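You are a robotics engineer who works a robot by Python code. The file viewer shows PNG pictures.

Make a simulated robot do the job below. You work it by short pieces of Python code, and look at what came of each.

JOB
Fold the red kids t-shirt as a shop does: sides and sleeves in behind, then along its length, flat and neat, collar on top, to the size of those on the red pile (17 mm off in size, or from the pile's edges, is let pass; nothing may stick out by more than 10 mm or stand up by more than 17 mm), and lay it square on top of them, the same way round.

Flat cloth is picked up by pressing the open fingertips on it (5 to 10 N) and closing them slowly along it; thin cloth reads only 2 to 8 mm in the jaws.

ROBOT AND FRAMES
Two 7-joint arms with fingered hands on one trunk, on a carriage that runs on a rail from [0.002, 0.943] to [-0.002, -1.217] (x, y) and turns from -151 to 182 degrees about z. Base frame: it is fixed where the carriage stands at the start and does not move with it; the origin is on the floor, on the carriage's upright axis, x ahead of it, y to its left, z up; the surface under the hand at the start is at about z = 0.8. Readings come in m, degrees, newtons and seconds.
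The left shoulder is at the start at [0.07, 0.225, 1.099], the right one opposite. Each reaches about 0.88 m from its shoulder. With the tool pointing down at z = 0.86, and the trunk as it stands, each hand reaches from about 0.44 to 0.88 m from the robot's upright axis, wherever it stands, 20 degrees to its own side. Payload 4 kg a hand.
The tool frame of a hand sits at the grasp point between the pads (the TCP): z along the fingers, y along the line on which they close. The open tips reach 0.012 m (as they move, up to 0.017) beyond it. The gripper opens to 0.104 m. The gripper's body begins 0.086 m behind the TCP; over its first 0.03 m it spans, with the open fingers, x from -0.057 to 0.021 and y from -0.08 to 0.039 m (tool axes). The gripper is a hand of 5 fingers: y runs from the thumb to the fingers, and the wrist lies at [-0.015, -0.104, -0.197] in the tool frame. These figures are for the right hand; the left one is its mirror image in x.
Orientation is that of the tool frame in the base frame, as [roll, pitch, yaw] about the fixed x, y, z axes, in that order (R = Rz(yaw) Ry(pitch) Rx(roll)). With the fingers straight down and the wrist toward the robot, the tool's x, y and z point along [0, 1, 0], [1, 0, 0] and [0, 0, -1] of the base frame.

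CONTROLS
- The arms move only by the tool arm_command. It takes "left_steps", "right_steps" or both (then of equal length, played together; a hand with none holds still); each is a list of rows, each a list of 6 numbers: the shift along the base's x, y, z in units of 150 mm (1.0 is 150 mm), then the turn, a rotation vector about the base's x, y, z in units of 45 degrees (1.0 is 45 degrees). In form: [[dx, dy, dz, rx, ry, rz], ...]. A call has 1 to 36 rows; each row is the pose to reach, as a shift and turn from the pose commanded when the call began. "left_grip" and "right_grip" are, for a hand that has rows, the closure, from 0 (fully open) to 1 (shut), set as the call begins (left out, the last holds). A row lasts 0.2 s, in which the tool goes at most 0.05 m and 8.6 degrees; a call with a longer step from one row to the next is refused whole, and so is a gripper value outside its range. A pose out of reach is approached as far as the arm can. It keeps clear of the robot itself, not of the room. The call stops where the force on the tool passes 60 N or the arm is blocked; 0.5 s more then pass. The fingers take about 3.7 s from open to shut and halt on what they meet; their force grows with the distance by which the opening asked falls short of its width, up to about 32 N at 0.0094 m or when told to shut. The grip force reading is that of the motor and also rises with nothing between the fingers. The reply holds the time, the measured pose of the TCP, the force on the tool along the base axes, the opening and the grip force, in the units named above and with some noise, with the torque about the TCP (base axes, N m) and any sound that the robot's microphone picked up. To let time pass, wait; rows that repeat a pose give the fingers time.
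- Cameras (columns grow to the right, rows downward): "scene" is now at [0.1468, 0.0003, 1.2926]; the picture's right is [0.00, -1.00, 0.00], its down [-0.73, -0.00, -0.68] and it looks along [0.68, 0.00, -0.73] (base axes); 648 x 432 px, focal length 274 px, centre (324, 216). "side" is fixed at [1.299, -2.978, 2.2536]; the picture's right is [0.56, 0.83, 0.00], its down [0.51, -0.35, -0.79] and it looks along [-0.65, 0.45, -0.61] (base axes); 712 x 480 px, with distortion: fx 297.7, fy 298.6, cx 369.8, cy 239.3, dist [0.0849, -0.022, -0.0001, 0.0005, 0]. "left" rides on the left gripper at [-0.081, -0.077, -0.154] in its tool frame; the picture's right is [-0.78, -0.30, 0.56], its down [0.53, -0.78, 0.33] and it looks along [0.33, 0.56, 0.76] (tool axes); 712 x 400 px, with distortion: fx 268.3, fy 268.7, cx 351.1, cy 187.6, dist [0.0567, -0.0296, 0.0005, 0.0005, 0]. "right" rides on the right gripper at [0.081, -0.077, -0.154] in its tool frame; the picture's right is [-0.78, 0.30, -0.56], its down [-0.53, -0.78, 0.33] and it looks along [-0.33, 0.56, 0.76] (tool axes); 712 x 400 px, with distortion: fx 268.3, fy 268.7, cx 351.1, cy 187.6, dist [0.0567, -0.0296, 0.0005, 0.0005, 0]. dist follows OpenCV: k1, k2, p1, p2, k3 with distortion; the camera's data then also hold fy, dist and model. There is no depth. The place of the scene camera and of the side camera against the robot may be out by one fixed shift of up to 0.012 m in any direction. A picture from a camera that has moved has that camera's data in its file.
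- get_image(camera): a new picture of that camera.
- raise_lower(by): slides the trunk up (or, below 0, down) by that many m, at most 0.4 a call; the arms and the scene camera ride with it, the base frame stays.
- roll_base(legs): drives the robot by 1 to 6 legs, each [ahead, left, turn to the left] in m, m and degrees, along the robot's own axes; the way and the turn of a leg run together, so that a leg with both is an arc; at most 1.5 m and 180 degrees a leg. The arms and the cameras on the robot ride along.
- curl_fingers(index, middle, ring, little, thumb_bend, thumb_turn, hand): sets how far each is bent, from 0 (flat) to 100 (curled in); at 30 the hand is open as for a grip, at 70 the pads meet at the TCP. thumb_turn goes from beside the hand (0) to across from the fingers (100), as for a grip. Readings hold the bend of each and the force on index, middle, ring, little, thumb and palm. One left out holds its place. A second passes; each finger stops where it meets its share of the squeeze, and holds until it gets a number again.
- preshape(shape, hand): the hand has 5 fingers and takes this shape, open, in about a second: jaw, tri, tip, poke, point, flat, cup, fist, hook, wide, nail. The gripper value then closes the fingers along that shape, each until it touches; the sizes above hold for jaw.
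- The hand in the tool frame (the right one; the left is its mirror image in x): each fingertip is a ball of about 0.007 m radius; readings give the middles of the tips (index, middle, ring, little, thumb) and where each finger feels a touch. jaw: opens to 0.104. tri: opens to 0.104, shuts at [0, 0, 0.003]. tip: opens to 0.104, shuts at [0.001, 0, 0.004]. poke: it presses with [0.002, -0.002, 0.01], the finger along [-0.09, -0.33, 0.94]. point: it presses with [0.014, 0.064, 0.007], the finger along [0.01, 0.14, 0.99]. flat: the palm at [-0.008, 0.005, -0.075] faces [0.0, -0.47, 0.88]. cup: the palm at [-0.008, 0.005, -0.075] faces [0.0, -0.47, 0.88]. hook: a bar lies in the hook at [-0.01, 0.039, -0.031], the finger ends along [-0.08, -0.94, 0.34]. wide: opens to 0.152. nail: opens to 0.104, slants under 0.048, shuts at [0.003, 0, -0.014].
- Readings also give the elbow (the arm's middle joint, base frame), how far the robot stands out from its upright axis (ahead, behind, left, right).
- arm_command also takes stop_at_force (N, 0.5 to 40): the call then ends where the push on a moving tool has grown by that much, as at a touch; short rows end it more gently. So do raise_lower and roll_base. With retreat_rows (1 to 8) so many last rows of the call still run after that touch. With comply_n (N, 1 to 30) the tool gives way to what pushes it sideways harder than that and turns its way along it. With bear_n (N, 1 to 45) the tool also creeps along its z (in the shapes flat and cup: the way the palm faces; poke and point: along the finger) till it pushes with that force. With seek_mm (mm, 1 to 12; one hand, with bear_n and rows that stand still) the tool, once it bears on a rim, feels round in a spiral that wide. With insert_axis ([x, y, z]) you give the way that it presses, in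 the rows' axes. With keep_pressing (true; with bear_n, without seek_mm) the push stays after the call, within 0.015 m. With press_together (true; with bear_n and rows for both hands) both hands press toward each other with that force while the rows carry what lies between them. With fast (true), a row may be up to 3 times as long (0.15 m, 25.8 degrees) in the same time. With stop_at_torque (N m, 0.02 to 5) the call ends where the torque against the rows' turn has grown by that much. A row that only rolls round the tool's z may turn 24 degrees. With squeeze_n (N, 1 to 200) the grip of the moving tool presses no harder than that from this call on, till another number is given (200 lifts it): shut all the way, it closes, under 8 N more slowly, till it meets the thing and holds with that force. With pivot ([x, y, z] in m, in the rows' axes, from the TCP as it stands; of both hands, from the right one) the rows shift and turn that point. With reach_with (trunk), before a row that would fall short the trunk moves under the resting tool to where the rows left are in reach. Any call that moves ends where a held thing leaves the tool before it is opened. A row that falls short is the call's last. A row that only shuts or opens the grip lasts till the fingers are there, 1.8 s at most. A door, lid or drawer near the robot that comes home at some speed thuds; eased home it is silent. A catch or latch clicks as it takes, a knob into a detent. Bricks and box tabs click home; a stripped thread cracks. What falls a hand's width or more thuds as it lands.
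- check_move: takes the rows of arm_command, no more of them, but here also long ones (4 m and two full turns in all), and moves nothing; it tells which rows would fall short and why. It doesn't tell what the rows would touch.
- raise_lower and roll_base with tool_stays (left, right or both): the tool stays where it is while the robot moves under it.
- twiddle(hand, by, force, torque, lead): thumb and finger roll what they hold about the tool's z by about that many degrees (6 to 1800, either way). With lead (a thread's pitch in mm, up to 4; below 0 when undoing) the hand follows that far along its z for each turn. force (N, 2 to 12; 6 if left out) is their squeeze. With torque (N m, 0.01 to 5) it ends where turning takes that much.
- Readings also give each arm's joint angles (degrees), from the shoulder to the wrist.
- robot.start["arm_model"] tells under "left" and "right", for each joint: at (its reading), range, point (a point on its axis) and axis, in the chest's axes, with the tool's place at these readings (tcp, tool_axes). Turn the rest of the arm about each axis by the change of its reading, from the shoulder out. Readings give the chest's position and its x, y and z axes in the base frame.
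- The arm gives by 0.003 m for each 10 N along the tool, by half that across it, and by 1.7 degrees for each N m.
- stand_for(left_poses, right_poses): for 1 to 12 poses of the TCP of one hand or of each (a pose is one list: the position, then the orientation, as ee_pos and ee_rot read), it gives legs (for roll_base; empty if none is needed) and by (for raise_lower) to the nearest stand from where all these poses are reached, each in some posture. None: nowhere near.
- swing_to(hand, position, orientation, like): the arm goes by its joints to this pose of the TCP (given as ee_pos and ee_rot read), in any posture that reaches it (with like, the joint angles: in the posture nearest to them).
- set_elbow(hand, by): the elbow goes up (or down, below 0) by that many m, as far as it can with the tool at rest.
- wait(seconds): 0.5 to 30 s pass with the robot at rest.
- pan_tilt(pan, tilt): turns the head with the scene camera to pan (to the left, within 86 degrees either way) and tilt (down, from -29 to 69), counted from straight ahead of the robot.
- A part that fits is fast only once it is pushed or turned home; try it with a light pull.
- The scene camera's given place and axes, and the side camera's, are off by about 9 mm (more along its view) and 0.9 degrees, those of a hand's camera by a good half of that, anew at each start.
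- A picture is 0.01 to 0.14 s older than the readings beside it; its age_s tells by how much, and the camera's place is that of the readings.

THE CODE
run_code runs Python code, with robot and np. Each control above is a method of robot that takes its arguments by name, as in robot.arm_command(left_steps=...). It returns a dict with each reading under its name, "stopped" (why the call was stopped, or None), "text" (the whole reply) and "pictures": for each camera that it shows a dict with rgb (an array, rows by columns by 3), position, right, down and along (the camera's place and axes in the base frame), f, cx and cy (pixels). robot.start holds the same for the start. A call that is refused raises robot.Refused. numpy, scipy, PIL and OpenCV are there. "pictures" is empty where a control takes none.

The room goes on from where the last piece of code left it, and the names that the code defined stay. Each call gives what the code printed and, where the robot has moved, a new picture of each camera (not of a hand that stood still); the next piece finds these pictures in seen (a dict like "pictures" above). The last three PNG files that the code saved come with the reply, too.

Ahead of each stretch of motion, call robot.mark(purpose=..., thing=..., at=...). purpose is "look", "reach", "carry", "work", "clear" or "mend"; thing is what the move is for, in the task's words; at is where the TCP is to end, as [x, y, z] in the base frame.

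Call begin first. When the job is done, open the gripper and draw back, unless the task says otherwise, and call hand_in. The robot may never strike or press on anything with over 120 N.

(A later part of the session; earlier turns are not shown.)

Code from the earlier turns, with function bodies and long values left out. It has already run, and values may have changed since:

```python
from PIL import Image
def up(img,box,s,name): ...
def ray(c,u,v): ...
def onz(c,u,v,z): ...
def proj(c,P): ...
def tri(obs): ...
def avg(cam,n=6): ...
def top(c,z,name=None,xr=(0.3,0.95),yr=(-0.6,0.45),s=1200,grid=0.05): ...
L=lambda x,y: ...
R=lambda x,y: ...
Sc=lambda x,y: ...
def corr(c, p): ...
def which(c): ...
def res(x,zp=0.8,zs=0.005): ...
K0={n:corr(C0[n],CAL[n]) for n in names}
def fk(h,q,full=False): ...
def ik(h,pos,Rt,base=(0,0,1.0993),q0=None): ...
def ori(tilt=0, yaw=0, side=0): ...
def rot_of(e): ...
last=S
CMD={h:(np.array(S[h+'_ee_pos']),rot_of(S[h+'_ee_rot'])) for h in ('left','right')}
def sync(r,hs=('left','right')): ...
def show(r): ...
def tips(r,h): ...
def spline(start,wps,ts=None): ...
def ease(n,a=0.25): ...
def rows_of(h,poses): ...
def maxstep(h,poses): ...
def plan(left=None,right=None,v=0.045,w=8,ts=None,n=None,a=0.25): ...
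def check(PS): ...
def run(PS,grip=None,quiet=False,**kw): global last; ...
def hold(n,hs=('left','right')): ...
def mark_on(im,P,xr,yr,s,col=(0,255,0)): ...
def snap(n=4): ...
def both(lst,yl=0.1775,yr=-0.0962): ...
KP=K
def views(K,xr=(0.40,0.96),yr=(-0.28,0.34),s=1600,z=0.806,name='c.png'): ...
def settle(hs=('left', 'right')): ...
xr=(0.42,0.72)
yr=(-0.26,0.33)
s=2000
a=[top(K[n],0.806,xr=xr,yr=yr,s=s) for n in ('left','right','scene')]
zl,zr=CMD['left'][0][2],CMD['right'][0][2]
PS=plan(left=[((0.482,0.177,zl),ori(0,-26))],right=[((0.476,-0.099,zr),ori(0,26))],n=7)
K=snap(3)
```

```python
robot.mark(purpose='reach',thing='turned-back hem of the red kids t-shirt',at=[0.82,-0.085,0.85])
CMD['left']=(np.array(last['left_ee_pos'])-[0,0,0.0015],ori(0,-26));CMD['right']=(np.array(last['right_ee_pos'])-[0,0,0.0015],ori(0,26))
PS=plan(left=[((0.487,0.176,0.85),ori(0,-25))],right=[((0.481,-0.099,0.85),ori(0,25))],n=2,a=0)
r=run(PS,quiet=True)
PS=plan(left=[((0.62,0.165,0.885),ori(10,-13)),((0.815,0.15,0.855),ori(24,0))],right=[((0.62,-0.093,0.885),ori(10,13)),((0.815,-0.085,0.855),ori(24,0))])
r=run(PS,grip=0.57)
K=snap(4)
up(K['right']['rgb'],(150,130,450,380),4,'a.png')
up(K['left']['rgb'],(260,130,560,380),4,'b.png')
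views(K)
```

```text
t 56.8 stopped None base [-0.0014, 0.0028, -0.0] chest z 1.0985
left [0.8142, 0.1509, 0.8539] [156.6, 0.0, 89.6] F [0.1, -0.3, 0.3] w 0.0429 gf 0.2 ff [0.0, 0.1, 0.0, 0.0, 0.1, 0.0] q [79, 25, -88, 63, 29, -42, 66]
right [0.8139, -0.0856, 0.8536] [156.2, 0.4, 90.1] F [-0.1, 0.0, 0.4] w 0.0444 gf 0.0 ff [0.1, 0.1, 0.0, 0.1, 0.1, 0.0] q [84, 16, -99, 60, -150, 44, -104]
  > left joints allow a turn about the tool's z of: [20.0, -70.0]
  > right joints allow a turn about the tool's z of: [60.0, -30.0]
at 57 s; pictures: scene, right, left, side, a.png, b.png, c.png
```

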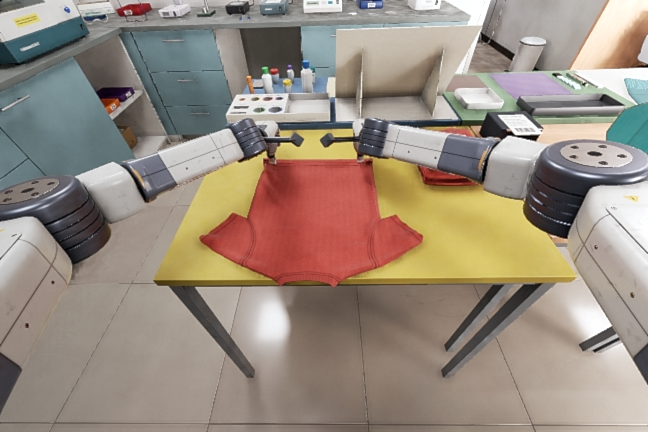

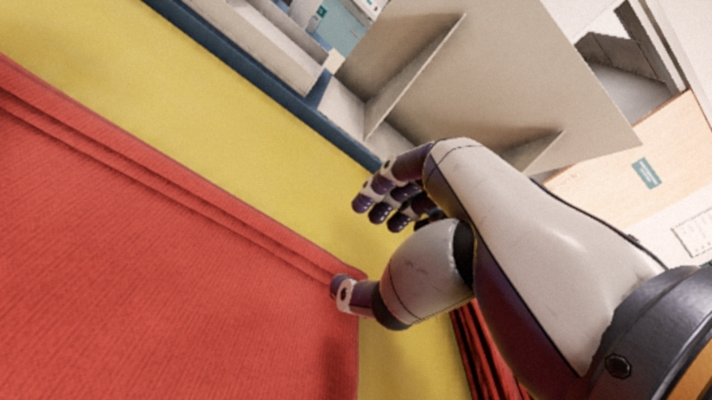

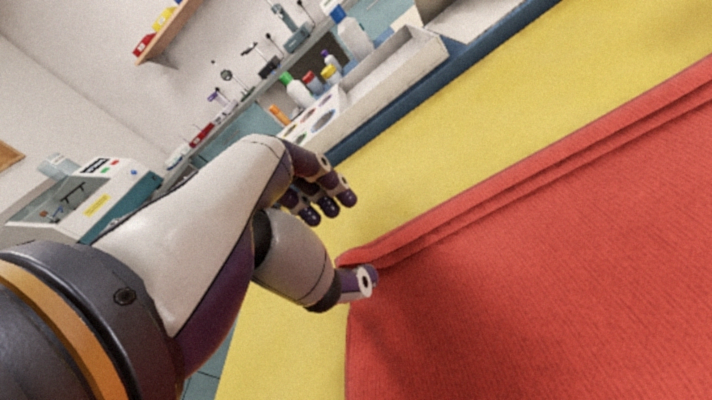

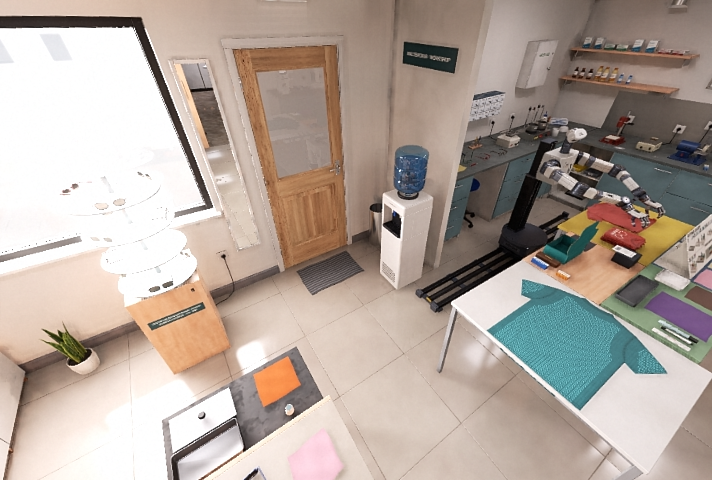

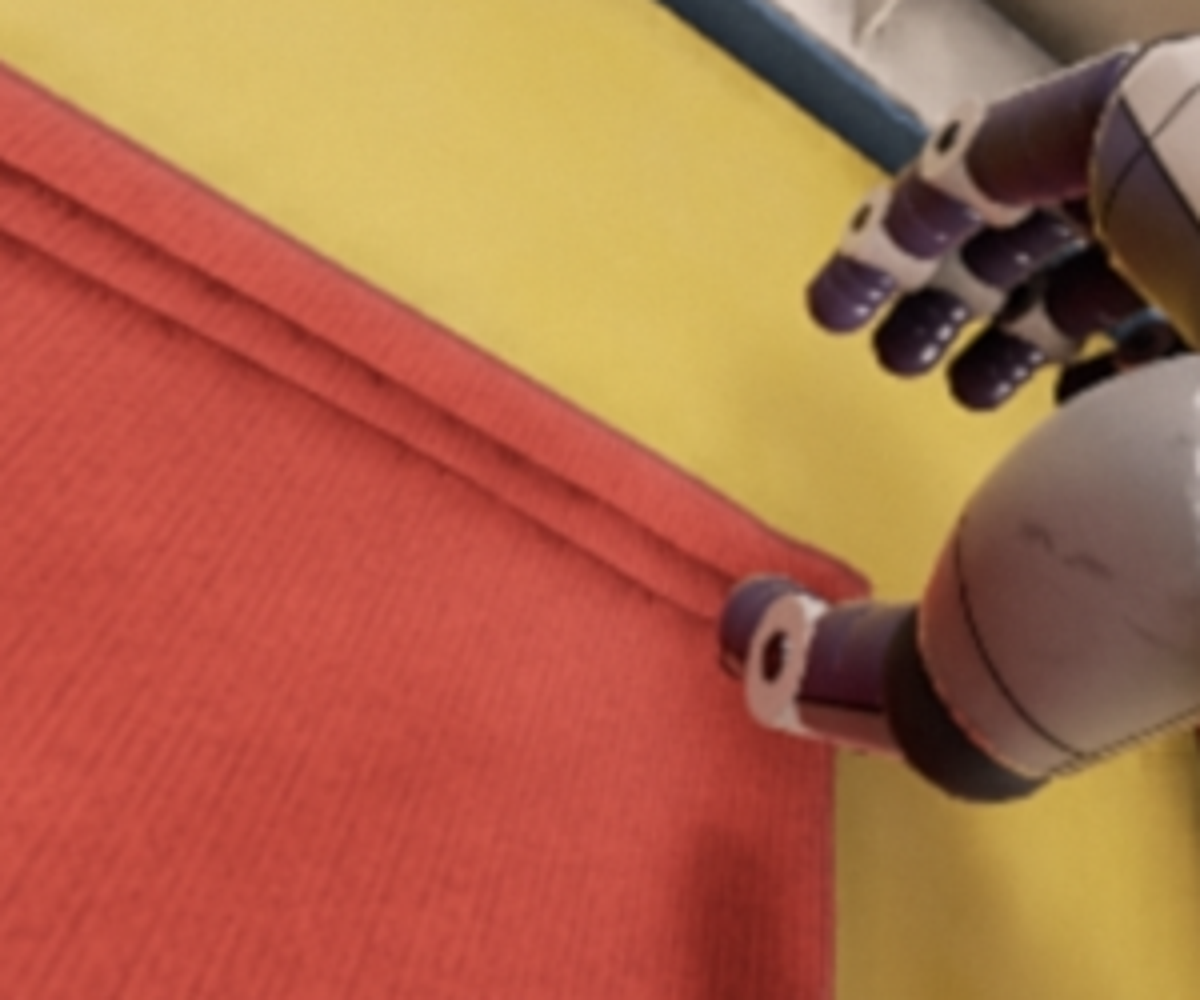

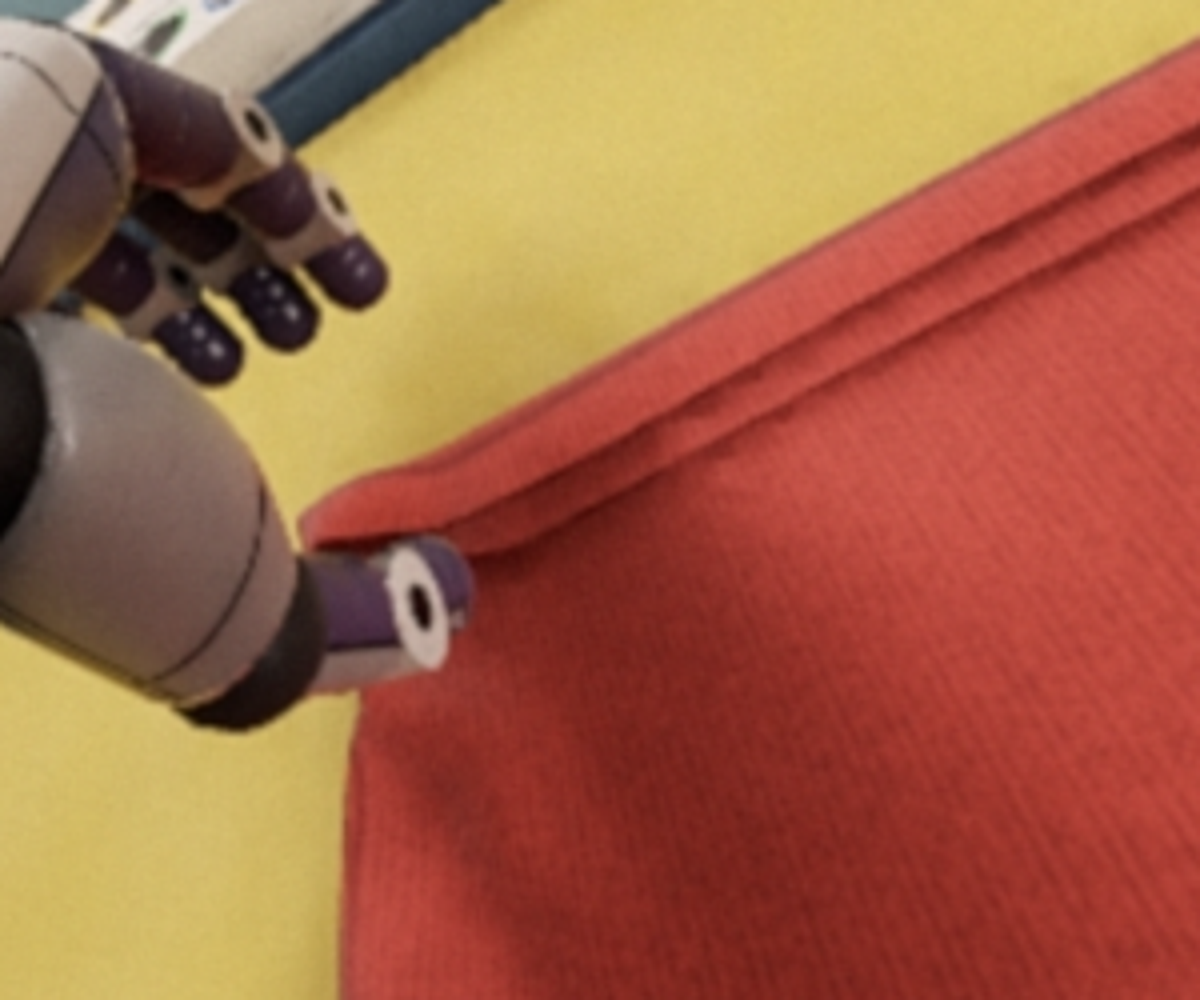

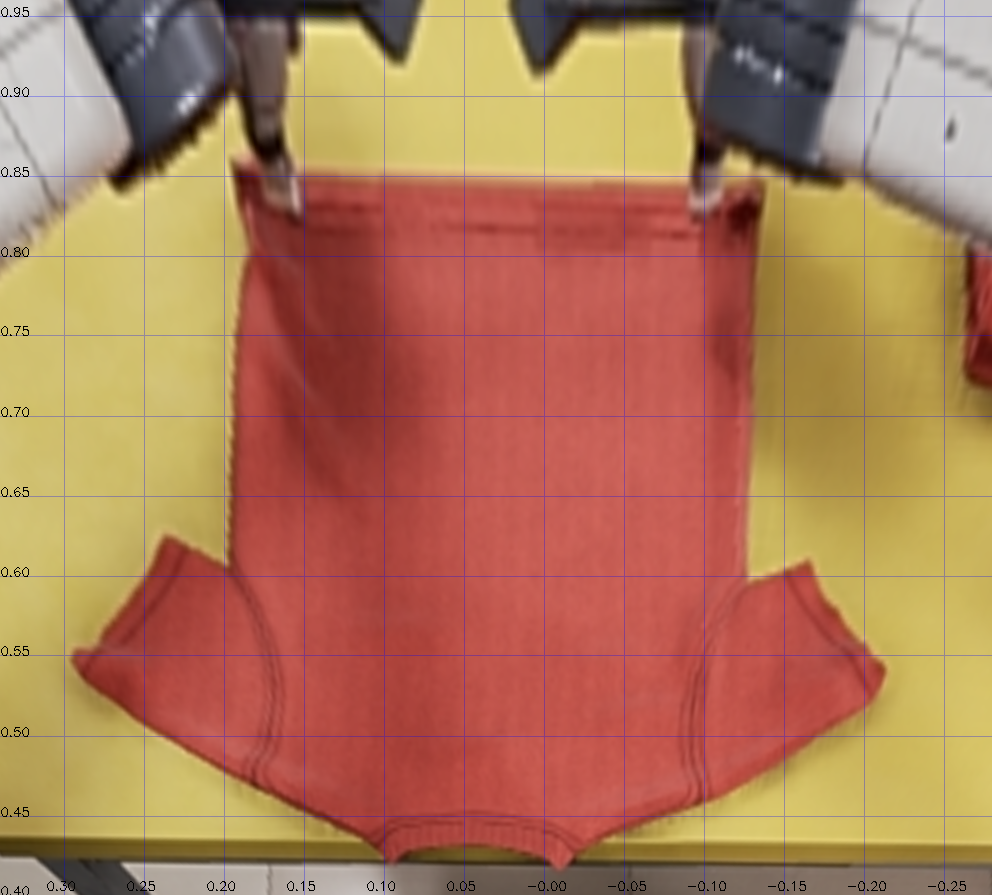

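```python
robot.mark(purpose='work',thing='brush the hem of the red kids t-shirt flat',at=[0.885,-0.113,0.83])
PS=plan(left=[((0.826,0.166,0.834),ori(24)),((0.838,0.169,0.830),ori(24)),((0.862,0.172,0.830),ori(24))],
        right=[((0.824,-0.107,0.834),ori(24)),((0.835,-0.111,0.830),ori(24)),((0.858,-0.113,0.830),ori(24))],v=0.012)
check(PS)
r=run(PS)
for h in ('left','right'): print(h,tips(r,h)[4].round(4))
K=snap(4)
up(K['right']['rgb'],(150,130,450,380),4,'a.png')
up(K['left']['rgb'],(260,130,560,380),4,'b.png')
views(K)
```

```text
8 rows: every row is in reach
left fingertips at the last pose, as now bent (base frame): [[0.889, 0.167, 0.837], [0.89, 0.184, 0.837], [0.889, 0.201, 0.841], [0.886, 0.215, 0.853], [0.835, 0.173, 0.814]]
right fingertips at the last pose, as now bent (base frame): [[0.885, -0.107, 0.837], [0.886, -0.124, 0.837], [0.885, -0.14, 0.84], [0.881, -0.155, 0.854], [0.83, -0.113, 0.813]]
t 58.9 stopped None base [-0.0014, 0.0028, -0.0] chest z 1.0985
left [0.8611, 0.1725, 0.8291] [156.4, 0.0, 89.6] F [0.2, -0.1, 0.2] w 0.0429 gf 0.1 ff [0.0, 0.0, 0.1, 0.1, 0.1, 0.0] q [77, 17, -88, 42, 37, -30, 55]
right [0.8571, -0.1129, 0.8287] [156.1, 0.4, 90.1] F [-0.1, -0.1, 0.2] w 0.0444 gf 0.1 ff [0.0, 0.0, 0.0, 0.0, 0.0, 0.0] q [81, 10, -100, 40, -144, 32, -112]
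  > left joints allow a turn about the tool's z of: [10.0, -40.0]
  > right joints allow a turn about the tool's z of: [40.0, -10.0]
left [0.8345 0.1731 0.8141]
right [ 0.8297 -0.1131  0.8135]
at 59 s; pictures: scene, right, left, side, a.png, b.png, c.png
```

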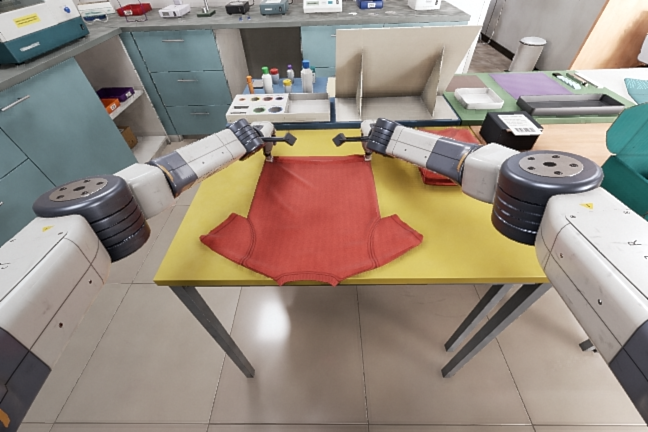

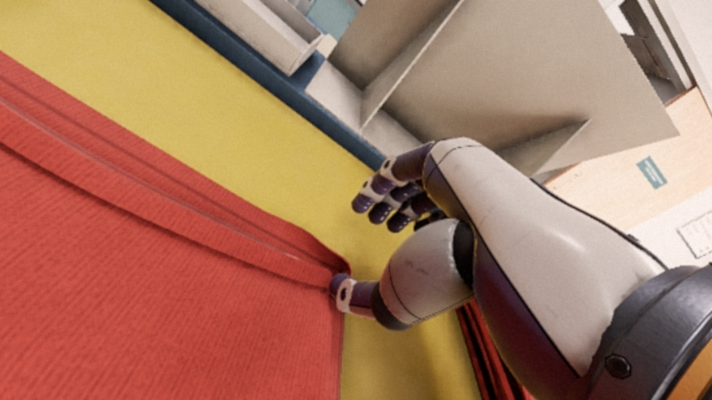

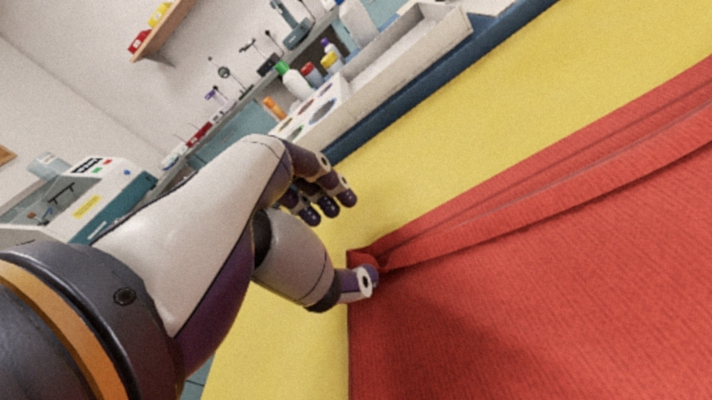

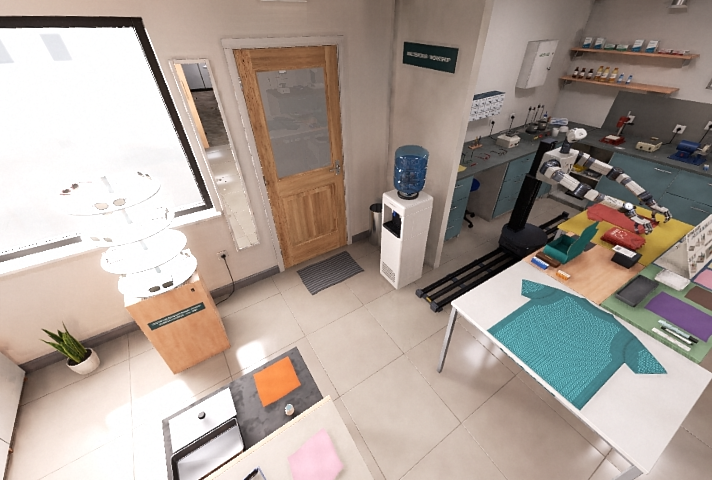

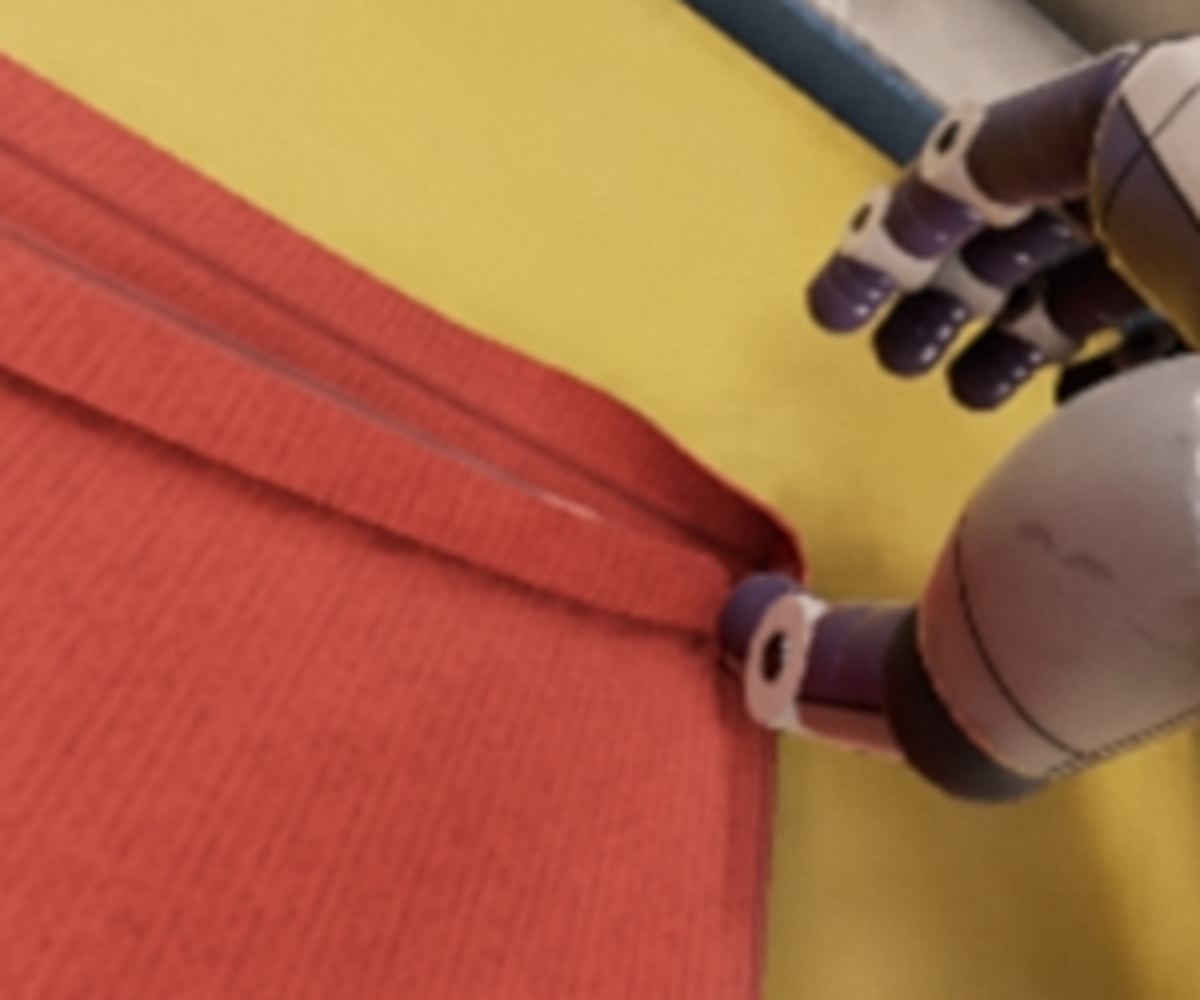

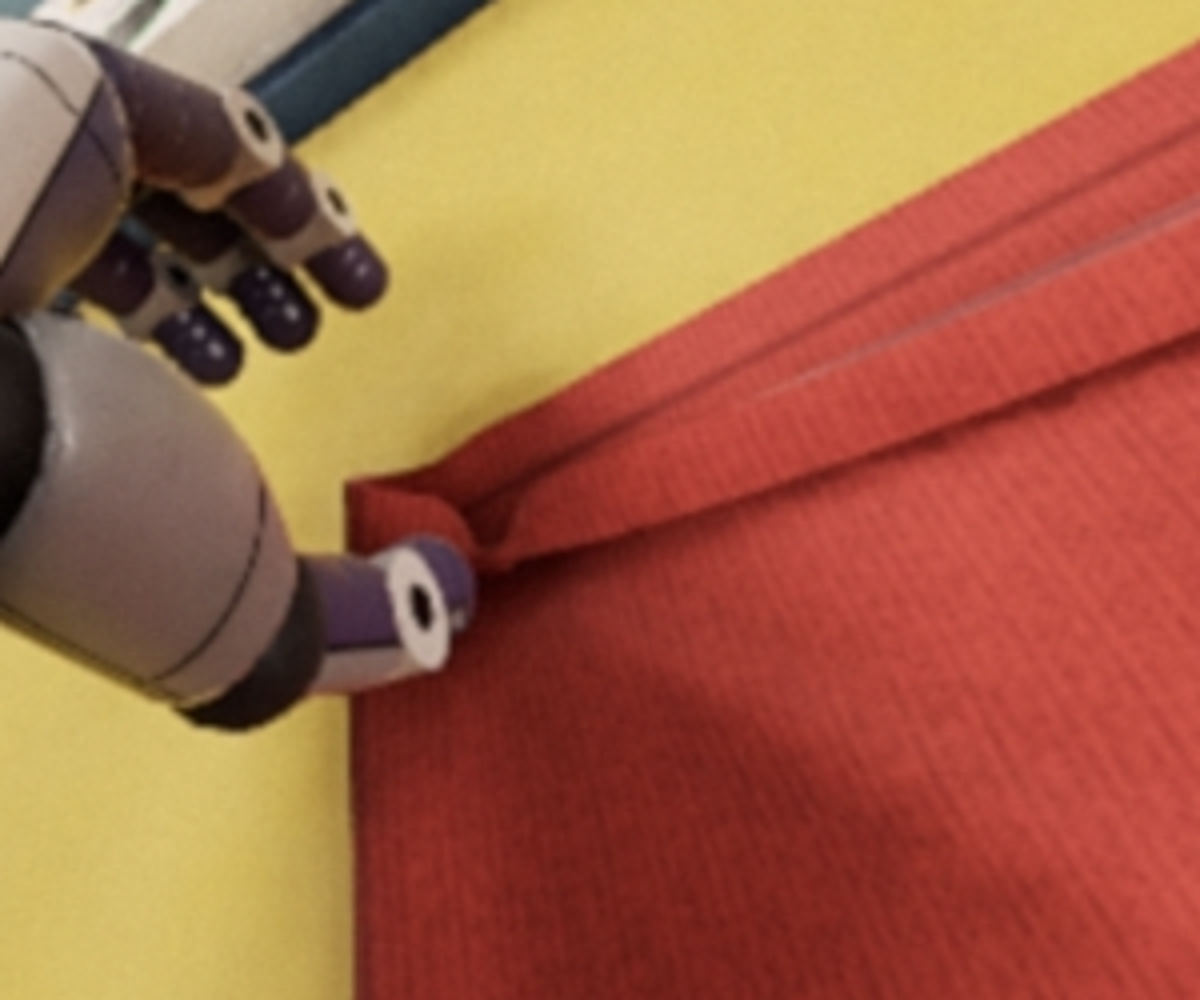

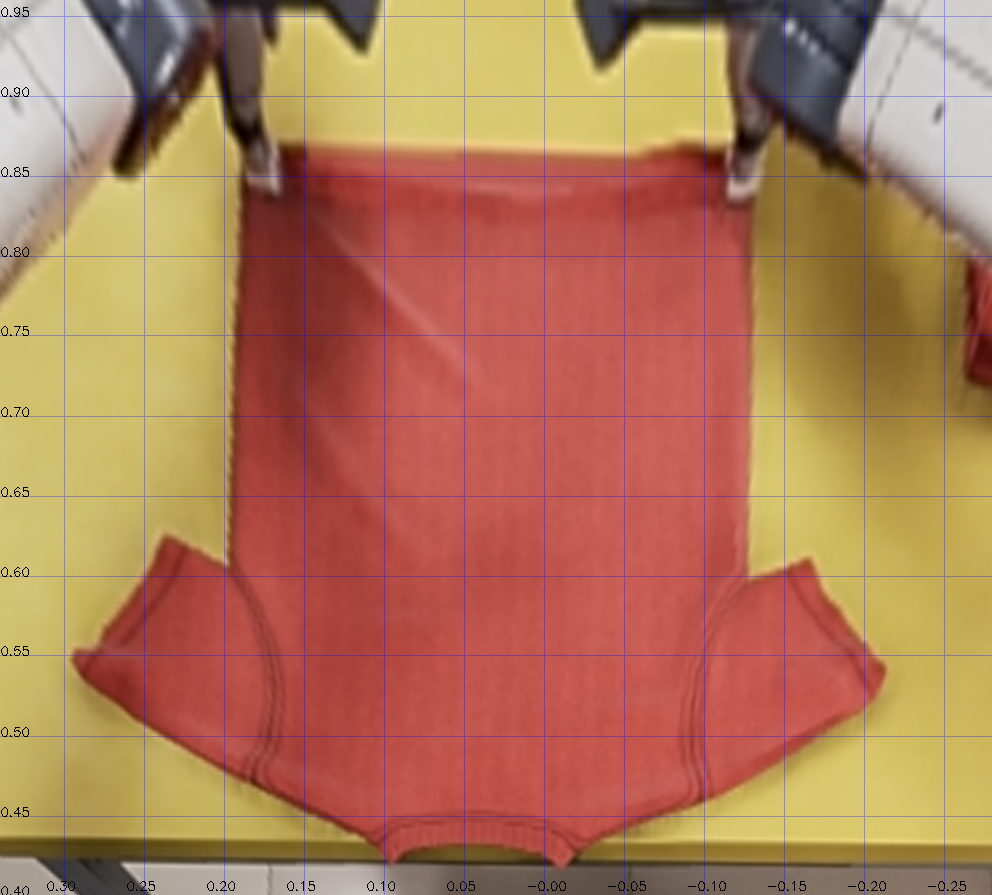

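```python
PS=plan(left=[((0.885,0.177,0.8325),ori(27))],right=[((0.883,-0.115,0.8325),ori(27))],n=4)
check(PS)
r=run(PS)
for h in ('left','right'): print(h,tips(r,h)[4].round(4))
K=snap(4)
up(K['right']['rgb'],(150,130,450,380),4,'a.png')
up(K['left']['rgb'],(260,130,560,380),4,'b.png')
views(K)
```

```text
4 rows: every row is in reach
left fingertips at the last pose, as now bent (base frame): [[0.912, 0.172, 0.841], [0.913, 0.189, 0.841], [0.911, 0.206, 0.845], [0.907, 0.22, 0.857], [0.859, 0.178, 0.815]]
right fingertips at the last pose, as now bent (base frame): [[0.91, -0.109, 0.841], [0.911, -0.126, 0.841], [0.909, -0.142, 0.844], [0.905, -0.157, 0.858], [0.856, -0.115, 0.814]]
t 60.4 stopped None base [-0.0014, 0.0028, -0.0] chest z 1.0985
left [0.8838, 0.1775, 0.8314] [153.6, 0.1, 89.6] F [0.2, -0.2, -0.1] w 0.0429 gf 0.0 ff [0.1, 0.0, 0.0, 0.0, 0.0, 0.0] q [77, 12, -88, 30, 39, -23, 51]
right [0.8821, -0.1147, 0.8317] [153.0, 0.3, 90.2] F [0.0, -0.1, 0.3] w 0.0444 gf 0.0 ff [0.0, 0.1, 0.0, 0.1, 0.0, 0.0] q [80, 4, -99, 27, -142, 25, -116]
  > left joints allow a turn about the tool's z of: [0.0, -30.0]
  > right joints allow a turn about the tool's z of: [20.0, -10.0]
left [0.858  0.1781 0.8151]
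right [ 0.8556 -0.1149  0.815 ]
at 60 s; pictures: scene, right, left, side, a.png, b.png, c.png
```

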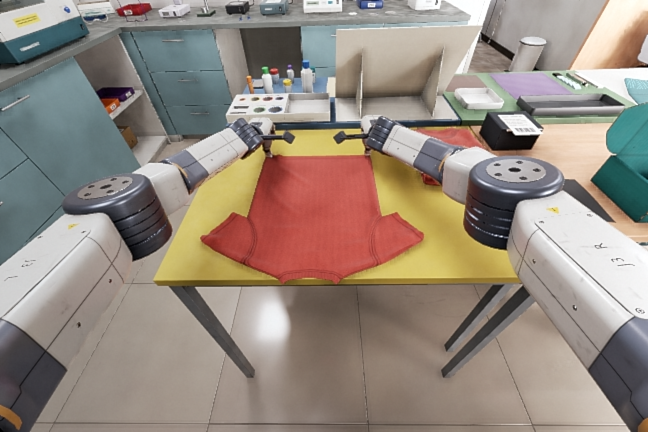

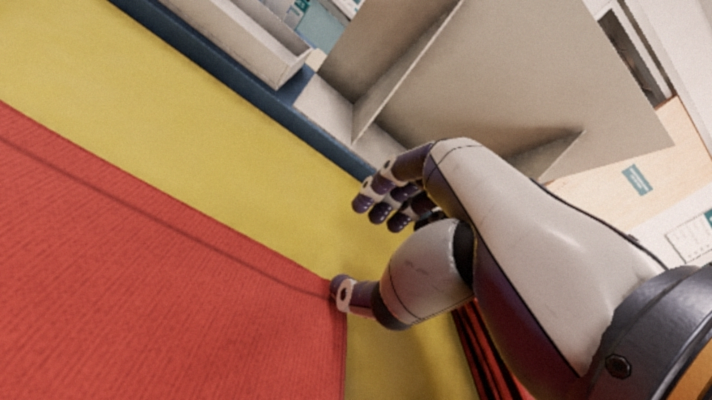

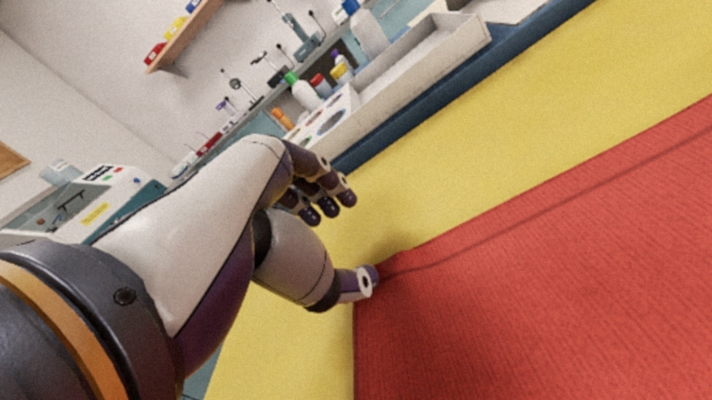

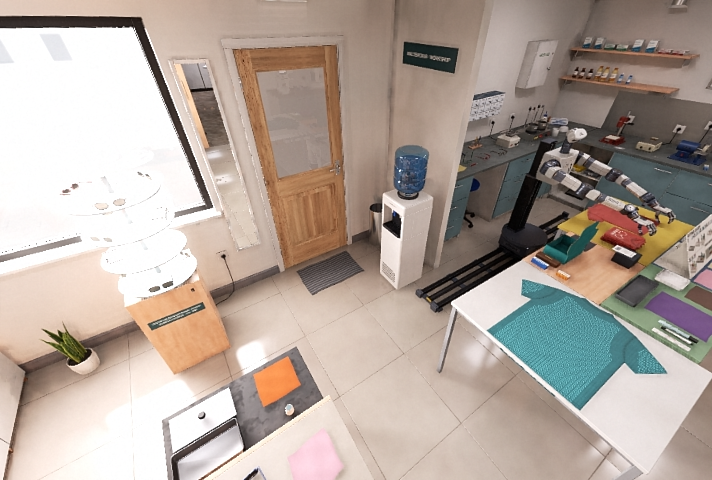

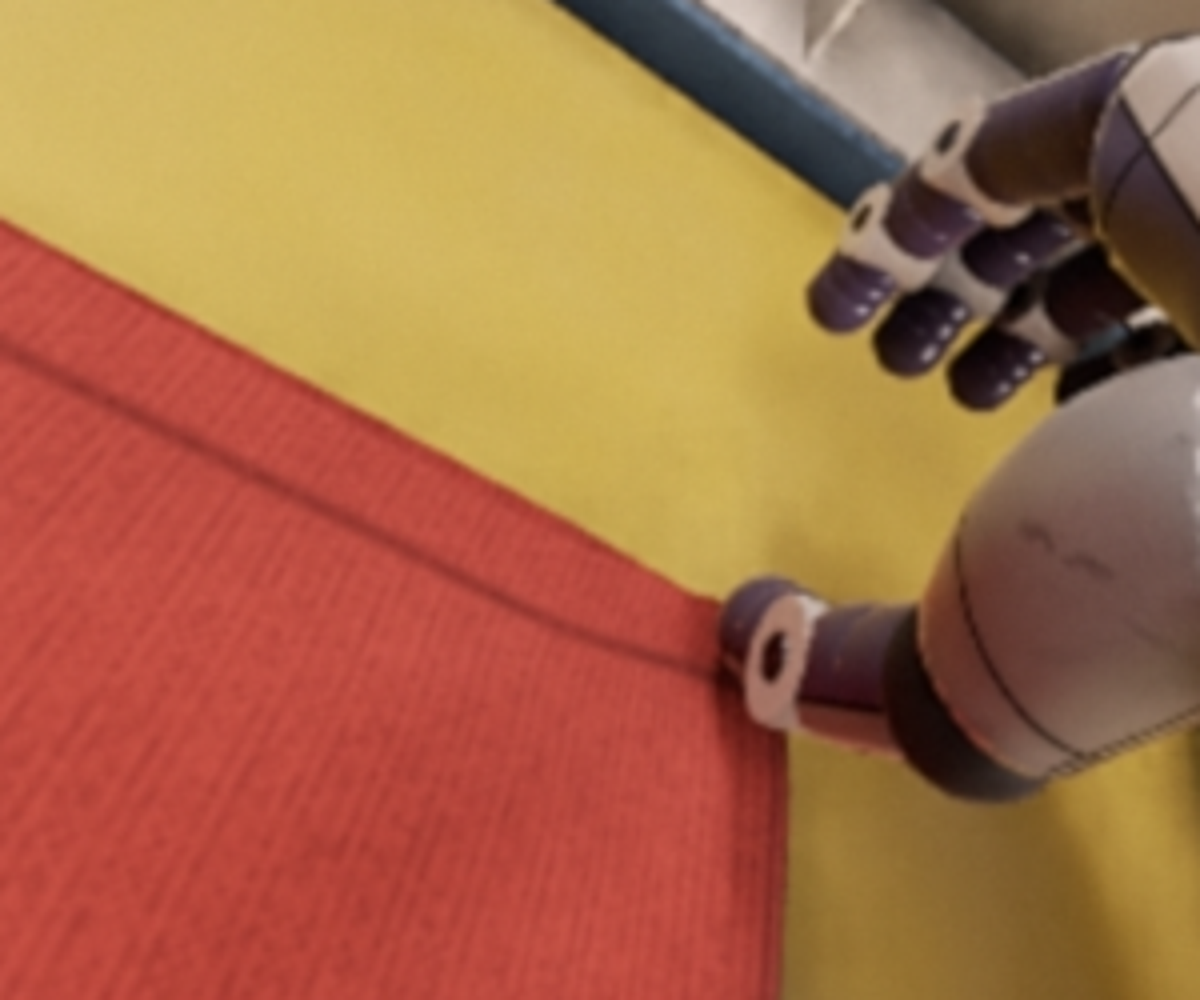

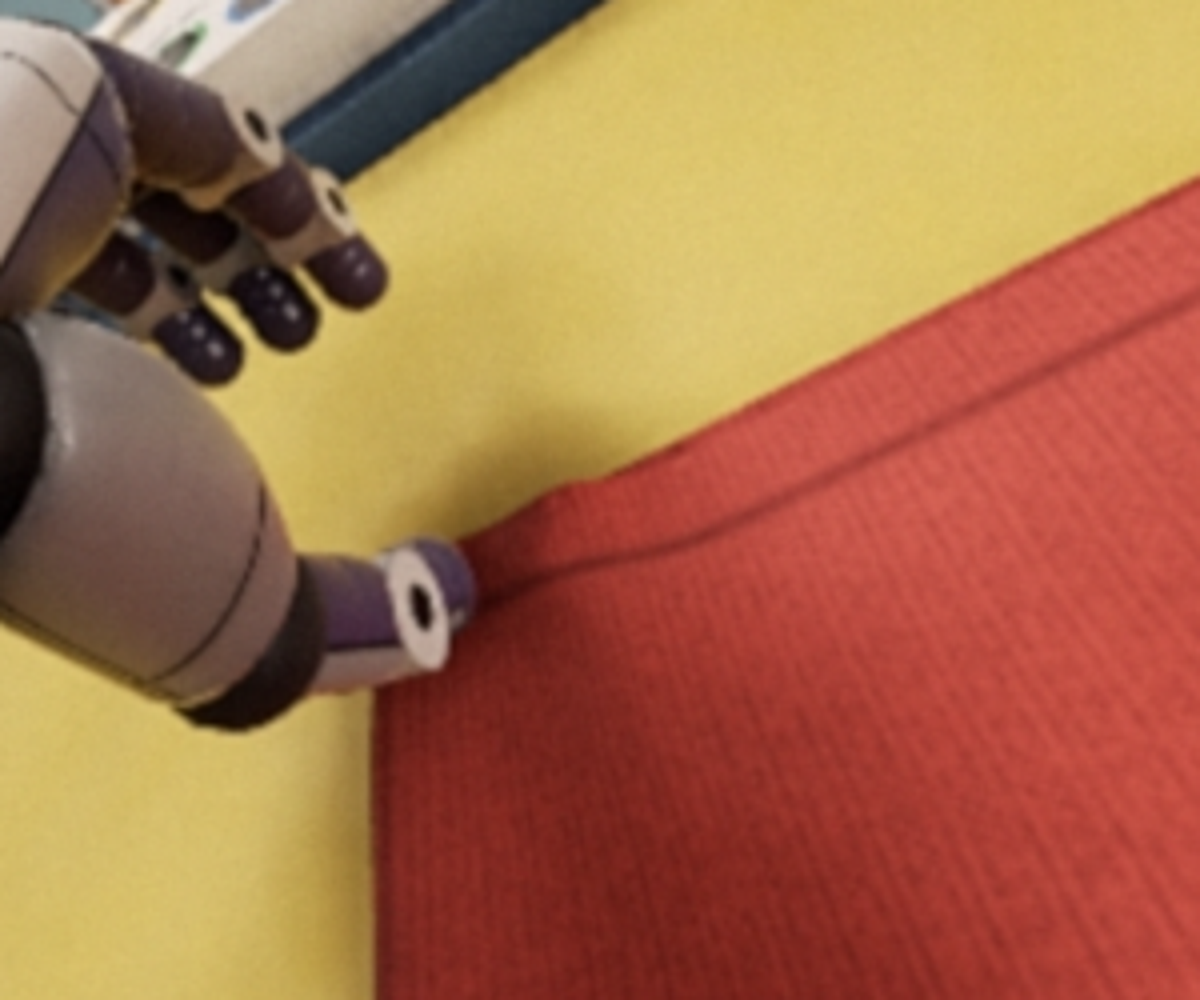

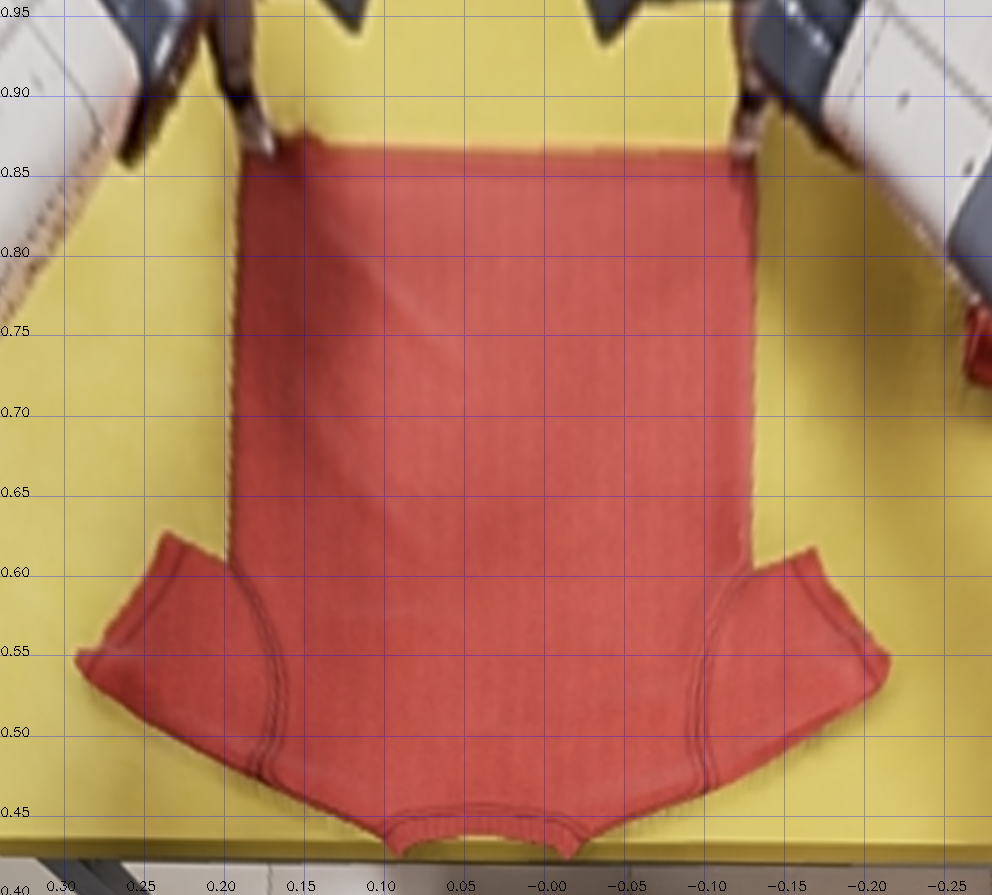

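```python
a=[top(c,0.855,xr=(0.68,0.97),yr=(-0.47,-0.23),s=2200,grid=0.02) for c in (K0['scene'],K0['right'])]+[top(KP['right'],0.855,xr=(0.68,0.97),yr=(-0.47,-0.23),s=2200,grid=0.02)]
Image.fromarray(np.hstack(a)).save('a.png')
def segd(a,b,c,d):
    t=np.linspace(0,1,9)[:,None];P=a+(b-a)*t;Q=c+(d-c)*t
    return np.linalg.norm(P[:,None]-Q[None],axis=2).min()
def caps(h,P,p,R):
    m=1 if h=='right' else -1;p=np.array(p)
    T=lambda v:p+R.apply([m*v[0],v[1],v[2]])
    return [(P[1],P[3],.055),(P[3],P[5],.048),(P[5],T((-.015,-.05,-.125)),.048),(T((-.017,-.04,-.11)),T((-.017,.01,-.07)),.04),(T((-.017,.02,-.06)),T((-.012,.02,-.02)),.033),(T((.081,-.077,-.154)),T((.02,-.08,-.16)),.025)]
def clear(A,B): return min(segd(a[0],a[1],b[0],b[1])-a[2]-b[2] for a in A for b in B)
ql0,qr0=last['left_joint angles'],last['right_joint angles']
out=[]
for hd in (15,25,35):
  for by in (-0.1,0,0.1,0.2):
    for (yr_,sr,yl_,sl) in [(70,-20,-70,15),(80,-25,-80,20),(60,-15,-80,20)]:
        ok=[];cl=[];ql=[85,50,-90,100,60,-45,10];qr=[85,20,-90,50,-120,30,-150]
        for (yh,ys) in ((0.175,0.245),(0.088,0.018)):
            Rr=ori(3,yr_,sr);Rl=ori(3,yl_,sl);pr=(0.842,yh,0.815);pl=(0.575,ys,0.815)
            qr,er,Pr=ik('right',pr,Rr,(by,hd,1.099),qr);ql,el,Pl=ik('left',pl,Rl,(by,hd,1.099),ql)
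            ok+=[er,el];cl.append(clear(caps('right',Pr,pr,Rr),caps('left',Pl,pl,Rl)))
            if yh>0.1: q1=(qr.round(0),ql.round(0))
        if max(ok)<3: print(hd,by,(yr_,sr,yl_,sl),np.round(cl,3),q1,qr.round(0),ql.round(0))
```

```text
at 60 s; pictures: a.png
```

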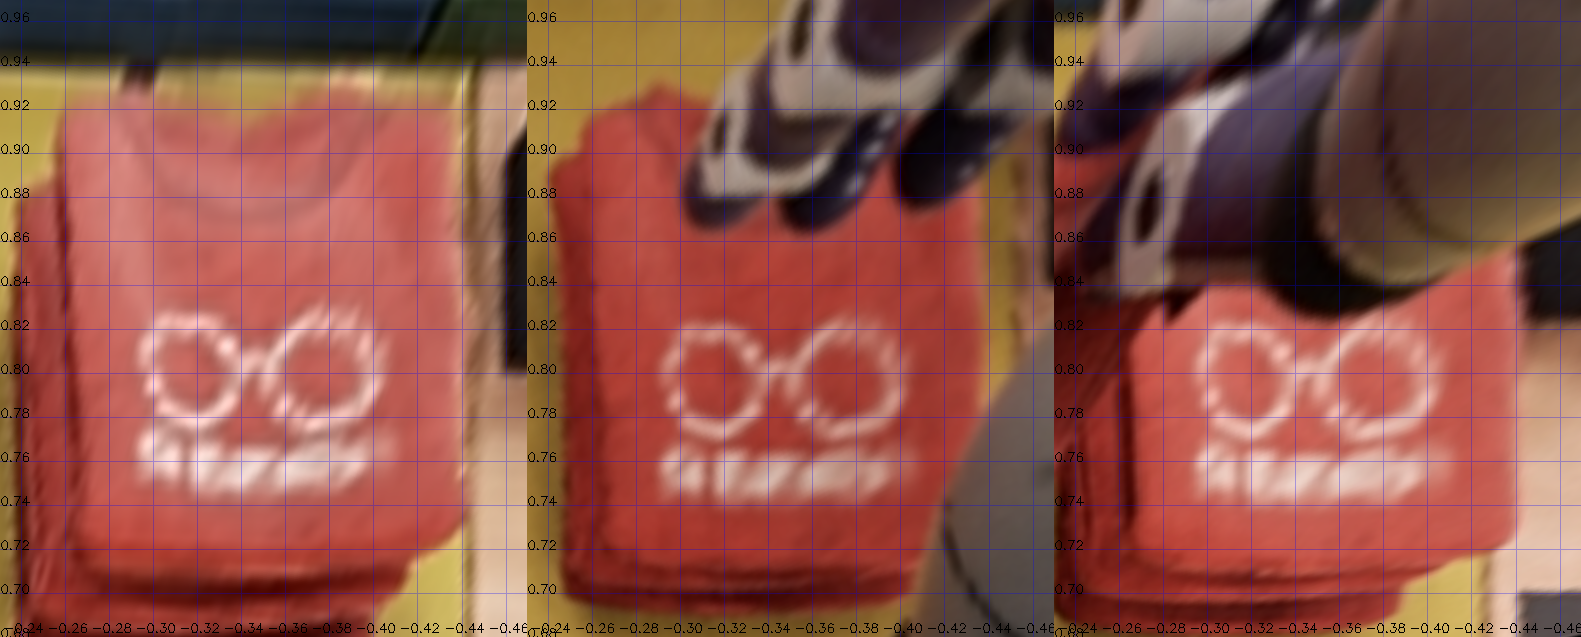

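```python
def iks(h,p,R,b,seeds):
    return [ik(h,p,R,b,s) for s in seeds]
SR=[[85,20,-100,50,-130,30,-130],[85,20,-90,50,50,-30,50]]
SL=[[85,50,-90,100,60,-45,10]]
for hd,by in ((25,0),(25,0.1),(35,0),(35,-0.1)):
    print('--',hd,by)
    for (yr_,sr) in [(70,-20),(80,-30),(50,-20)]:
        for yh in (0.175,0.088):
            print('R',yr_,sr,yh,[(q.round(0).astype(int).tolist(),round(e)) for q,e,P in iks('right',(0.842,yh,0.815),ori(3,yr_,sr),(by,hd,1.099),SR)])
    for (yl_,sl) in [(-70,15),(-80,25),(-50,15)]:
        print('L',yl_,sl,[(q.round(0).astype(int).tolist(),round(e)) for ys in (0.245,0.018) for q,e,P in iks('left',(0.575,ys,0.815),ori(3,yl_,sl),(by,hd,1.099),SL)])
```

```text
-- 25 0
R 70 -20 0.175 [([100, 17, -143, 56, -90, 9, -169], 59), ([78, 10, -67, 19, 82, -43, -52], 0)]
R 70 -20 0.088 [([103, 27, -144, 65, -96, 7, -169], 55), ([75, 29, -74, 43, 85, -43, -44], 0)]
R 80 -30 0.175 [([99, 17, -144, 56, -103, 3, -169], 47), ([75, 17, -73, 34, 83, -38, -57], 0)]
R 80 -30 0.088 [([102, 28, -144, 65, -110, 0, -169], 42), ([73, 33, -75, 50, 86, -38, -55], 0)]
R 50 -20 0.175 [([92, 13, -126, 40, -90, 29, -169], 16), ([80, 11, -86, 28, 69, -41, -7], 0)]
R 50 -20 0.088 [([97, 25, -132, 53, -90, 24, -169], 8), ([82, 29, -93, 50, 69, -39, 0], 0)]
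L -70 15 [([72, 21, -76, 73, 94, -55, -57], 0), ([76, -2, -88, 73, 80, -46, -27], 0)]
L -80 25 [([69, 23, -75, 77, 95, -52, -72], 0), ([76, 0, -90, 77, 79, -41, -38], 0)]
L -50 15 [([78, 24, -89, 83, 78, -43, -20], 0), ([79, -3, -94, 79, 58, -47, 11], 0)]
-- 25 0.1
R 70 -20 0.175 [([103, 29, -144, 66, -97, 6, -169], 55), ([75, 31, -74, 45, 85, -43, -44], 0)]
R 70 -20 0.088 [([105, 40, -144, 73, -105, 5, -169], 60), ([72, 43, -71, 53, 90, -45, -50], 0)]
R 80 -30 0.175 [([102, 30, -144, 66, -112, 0, -169], 42), ([73, 35, -75, 52, 86, -38, -56], 0)]
R 80 -30 0.088 [([101, 39, -144, 60, -161, -15, -126], 26), ([69, 45, -70, 58, 91, -40, -63], 0)]
R 50 -20 0.175 [([98, 26, -133, 55, -90, 23, -169], 8), ([82, 31, -94, 52, 69, -39, 0], 0)]
R 50 -20 0.088 [([104, 35, -142, 65, -90, 17, -169], 11), ([82, 44, -94, 61, 73, -37, -5], 0)]
L -70 15 [([74, 13, -83, 77, 88, -49, -43], 0), ([76, -16, -90, 62, 75, -45, -21], 0)]
L -80 25 [([73, 15, -83, 80, 88, -45, -56], 0), ([77, -14, -92, 67, 74, -40, -30], 0)]
L -50 15 [([80, 14, -93, 85, 67, -43, -2], 0), ([79, -18, -94, 67, 55, -49, 16], 0)]
-- 35 0
R 70 -20 0.175 [([103, 31, -144, 63, -93, 10, -169], 42), ([76, 36, -80, 47, 82, -40, -32], 0)]
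R 70 -20 0.088 [([107, 44, -144, 72, -101, 9, -169], 42), ([75, 49, -80, 59, 86, -40, -34], 0)]
R 80 -30 0.175 [([102, 33, -144, 64, -107, 5, -169], 31), ([76, 39, -83, 54, 82, -34, -41], 0)]
R 80 -30 0.088 [([105, 45, -144, 73, -116, 3, -169], 32), ([74, 52, -82, 64, 86, -33, -46], 0)]
R 50 -20 0.175 [([86, 33, -102, 52, -112, 39, -169], 0), ([83, 34, -96, 52, 65, -41, 10], 0)]
R 50 -20 0.088 [([88, 47, -106, 65, -112, 36, -168], 0), ([85, 48, -99, 65, 65, -38, 10], 0)]
L -70 15 [([72, 4, -74, 59, 94, -59, -66], 0), ([74, -16, -85, 60, 83, -49, -39], 0)]
L -80 25 [([70, 7, -73, 63, 95, -57, -80], 0), ([73, -14, -86, 64, 83, -45, -51], 0)]
L -50 15 [([76, 8, -86, 71, 82, -46, -31], 0), ([78, -16, -94, 67, 64, -45, 0], 0)]
-- 35 -0.1
R 70 -20 0.175 [([97, 20, -138, 51, -90, 15, -169], 53), ([80, 8, -73, 7, 89, -40, -52], 2)]
R 70 -20 0.088 [([103, 30, -144, 62, -92, 10, -169], 43), ([77, 33, -79, 45, 82, -41, -32], 0)]
R 80 -30 0.175 [([98, 19, -144, 52, -99, 7, -169], 43), ([76, 18, -74, 28, 80, -36, -50], 0)]
R 80 -30 0.088 [([102, 31, -144, 63, -106, 5, -169], 32), ([76, 37, -83, 52, 81, -34, -41], 0)]
R 50 -20 0.175 [([89, 13, -123, 31, -90, 32, -169], 14), ([81, 5, -79, 9, 67, -39, -13], 0)]
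R 50 -20 0.088 [([86, 31, -103, 49, -111, 39, -169], 0), ([83, 31, -95, 49, 65, -41, 9], 0)]
L -70 15 [([72, 7, -67, 47, 98, -67, -81], 0), ([73, -5, -81, 63, 88, -52, -49], 0)]
L -80 25 [([70, 10, -66, 52, 100, -65, -95], 0), ([71, -2, -81, 68, 88, -49, -62], 0)]
L -50 15 [([74, 14, -78, 63, 90, -51, -49], 0), ([79, -4, -92, 73, 71, -44, -10], 0)]
at 60 s; pictures: none, as the robot has not moved
```

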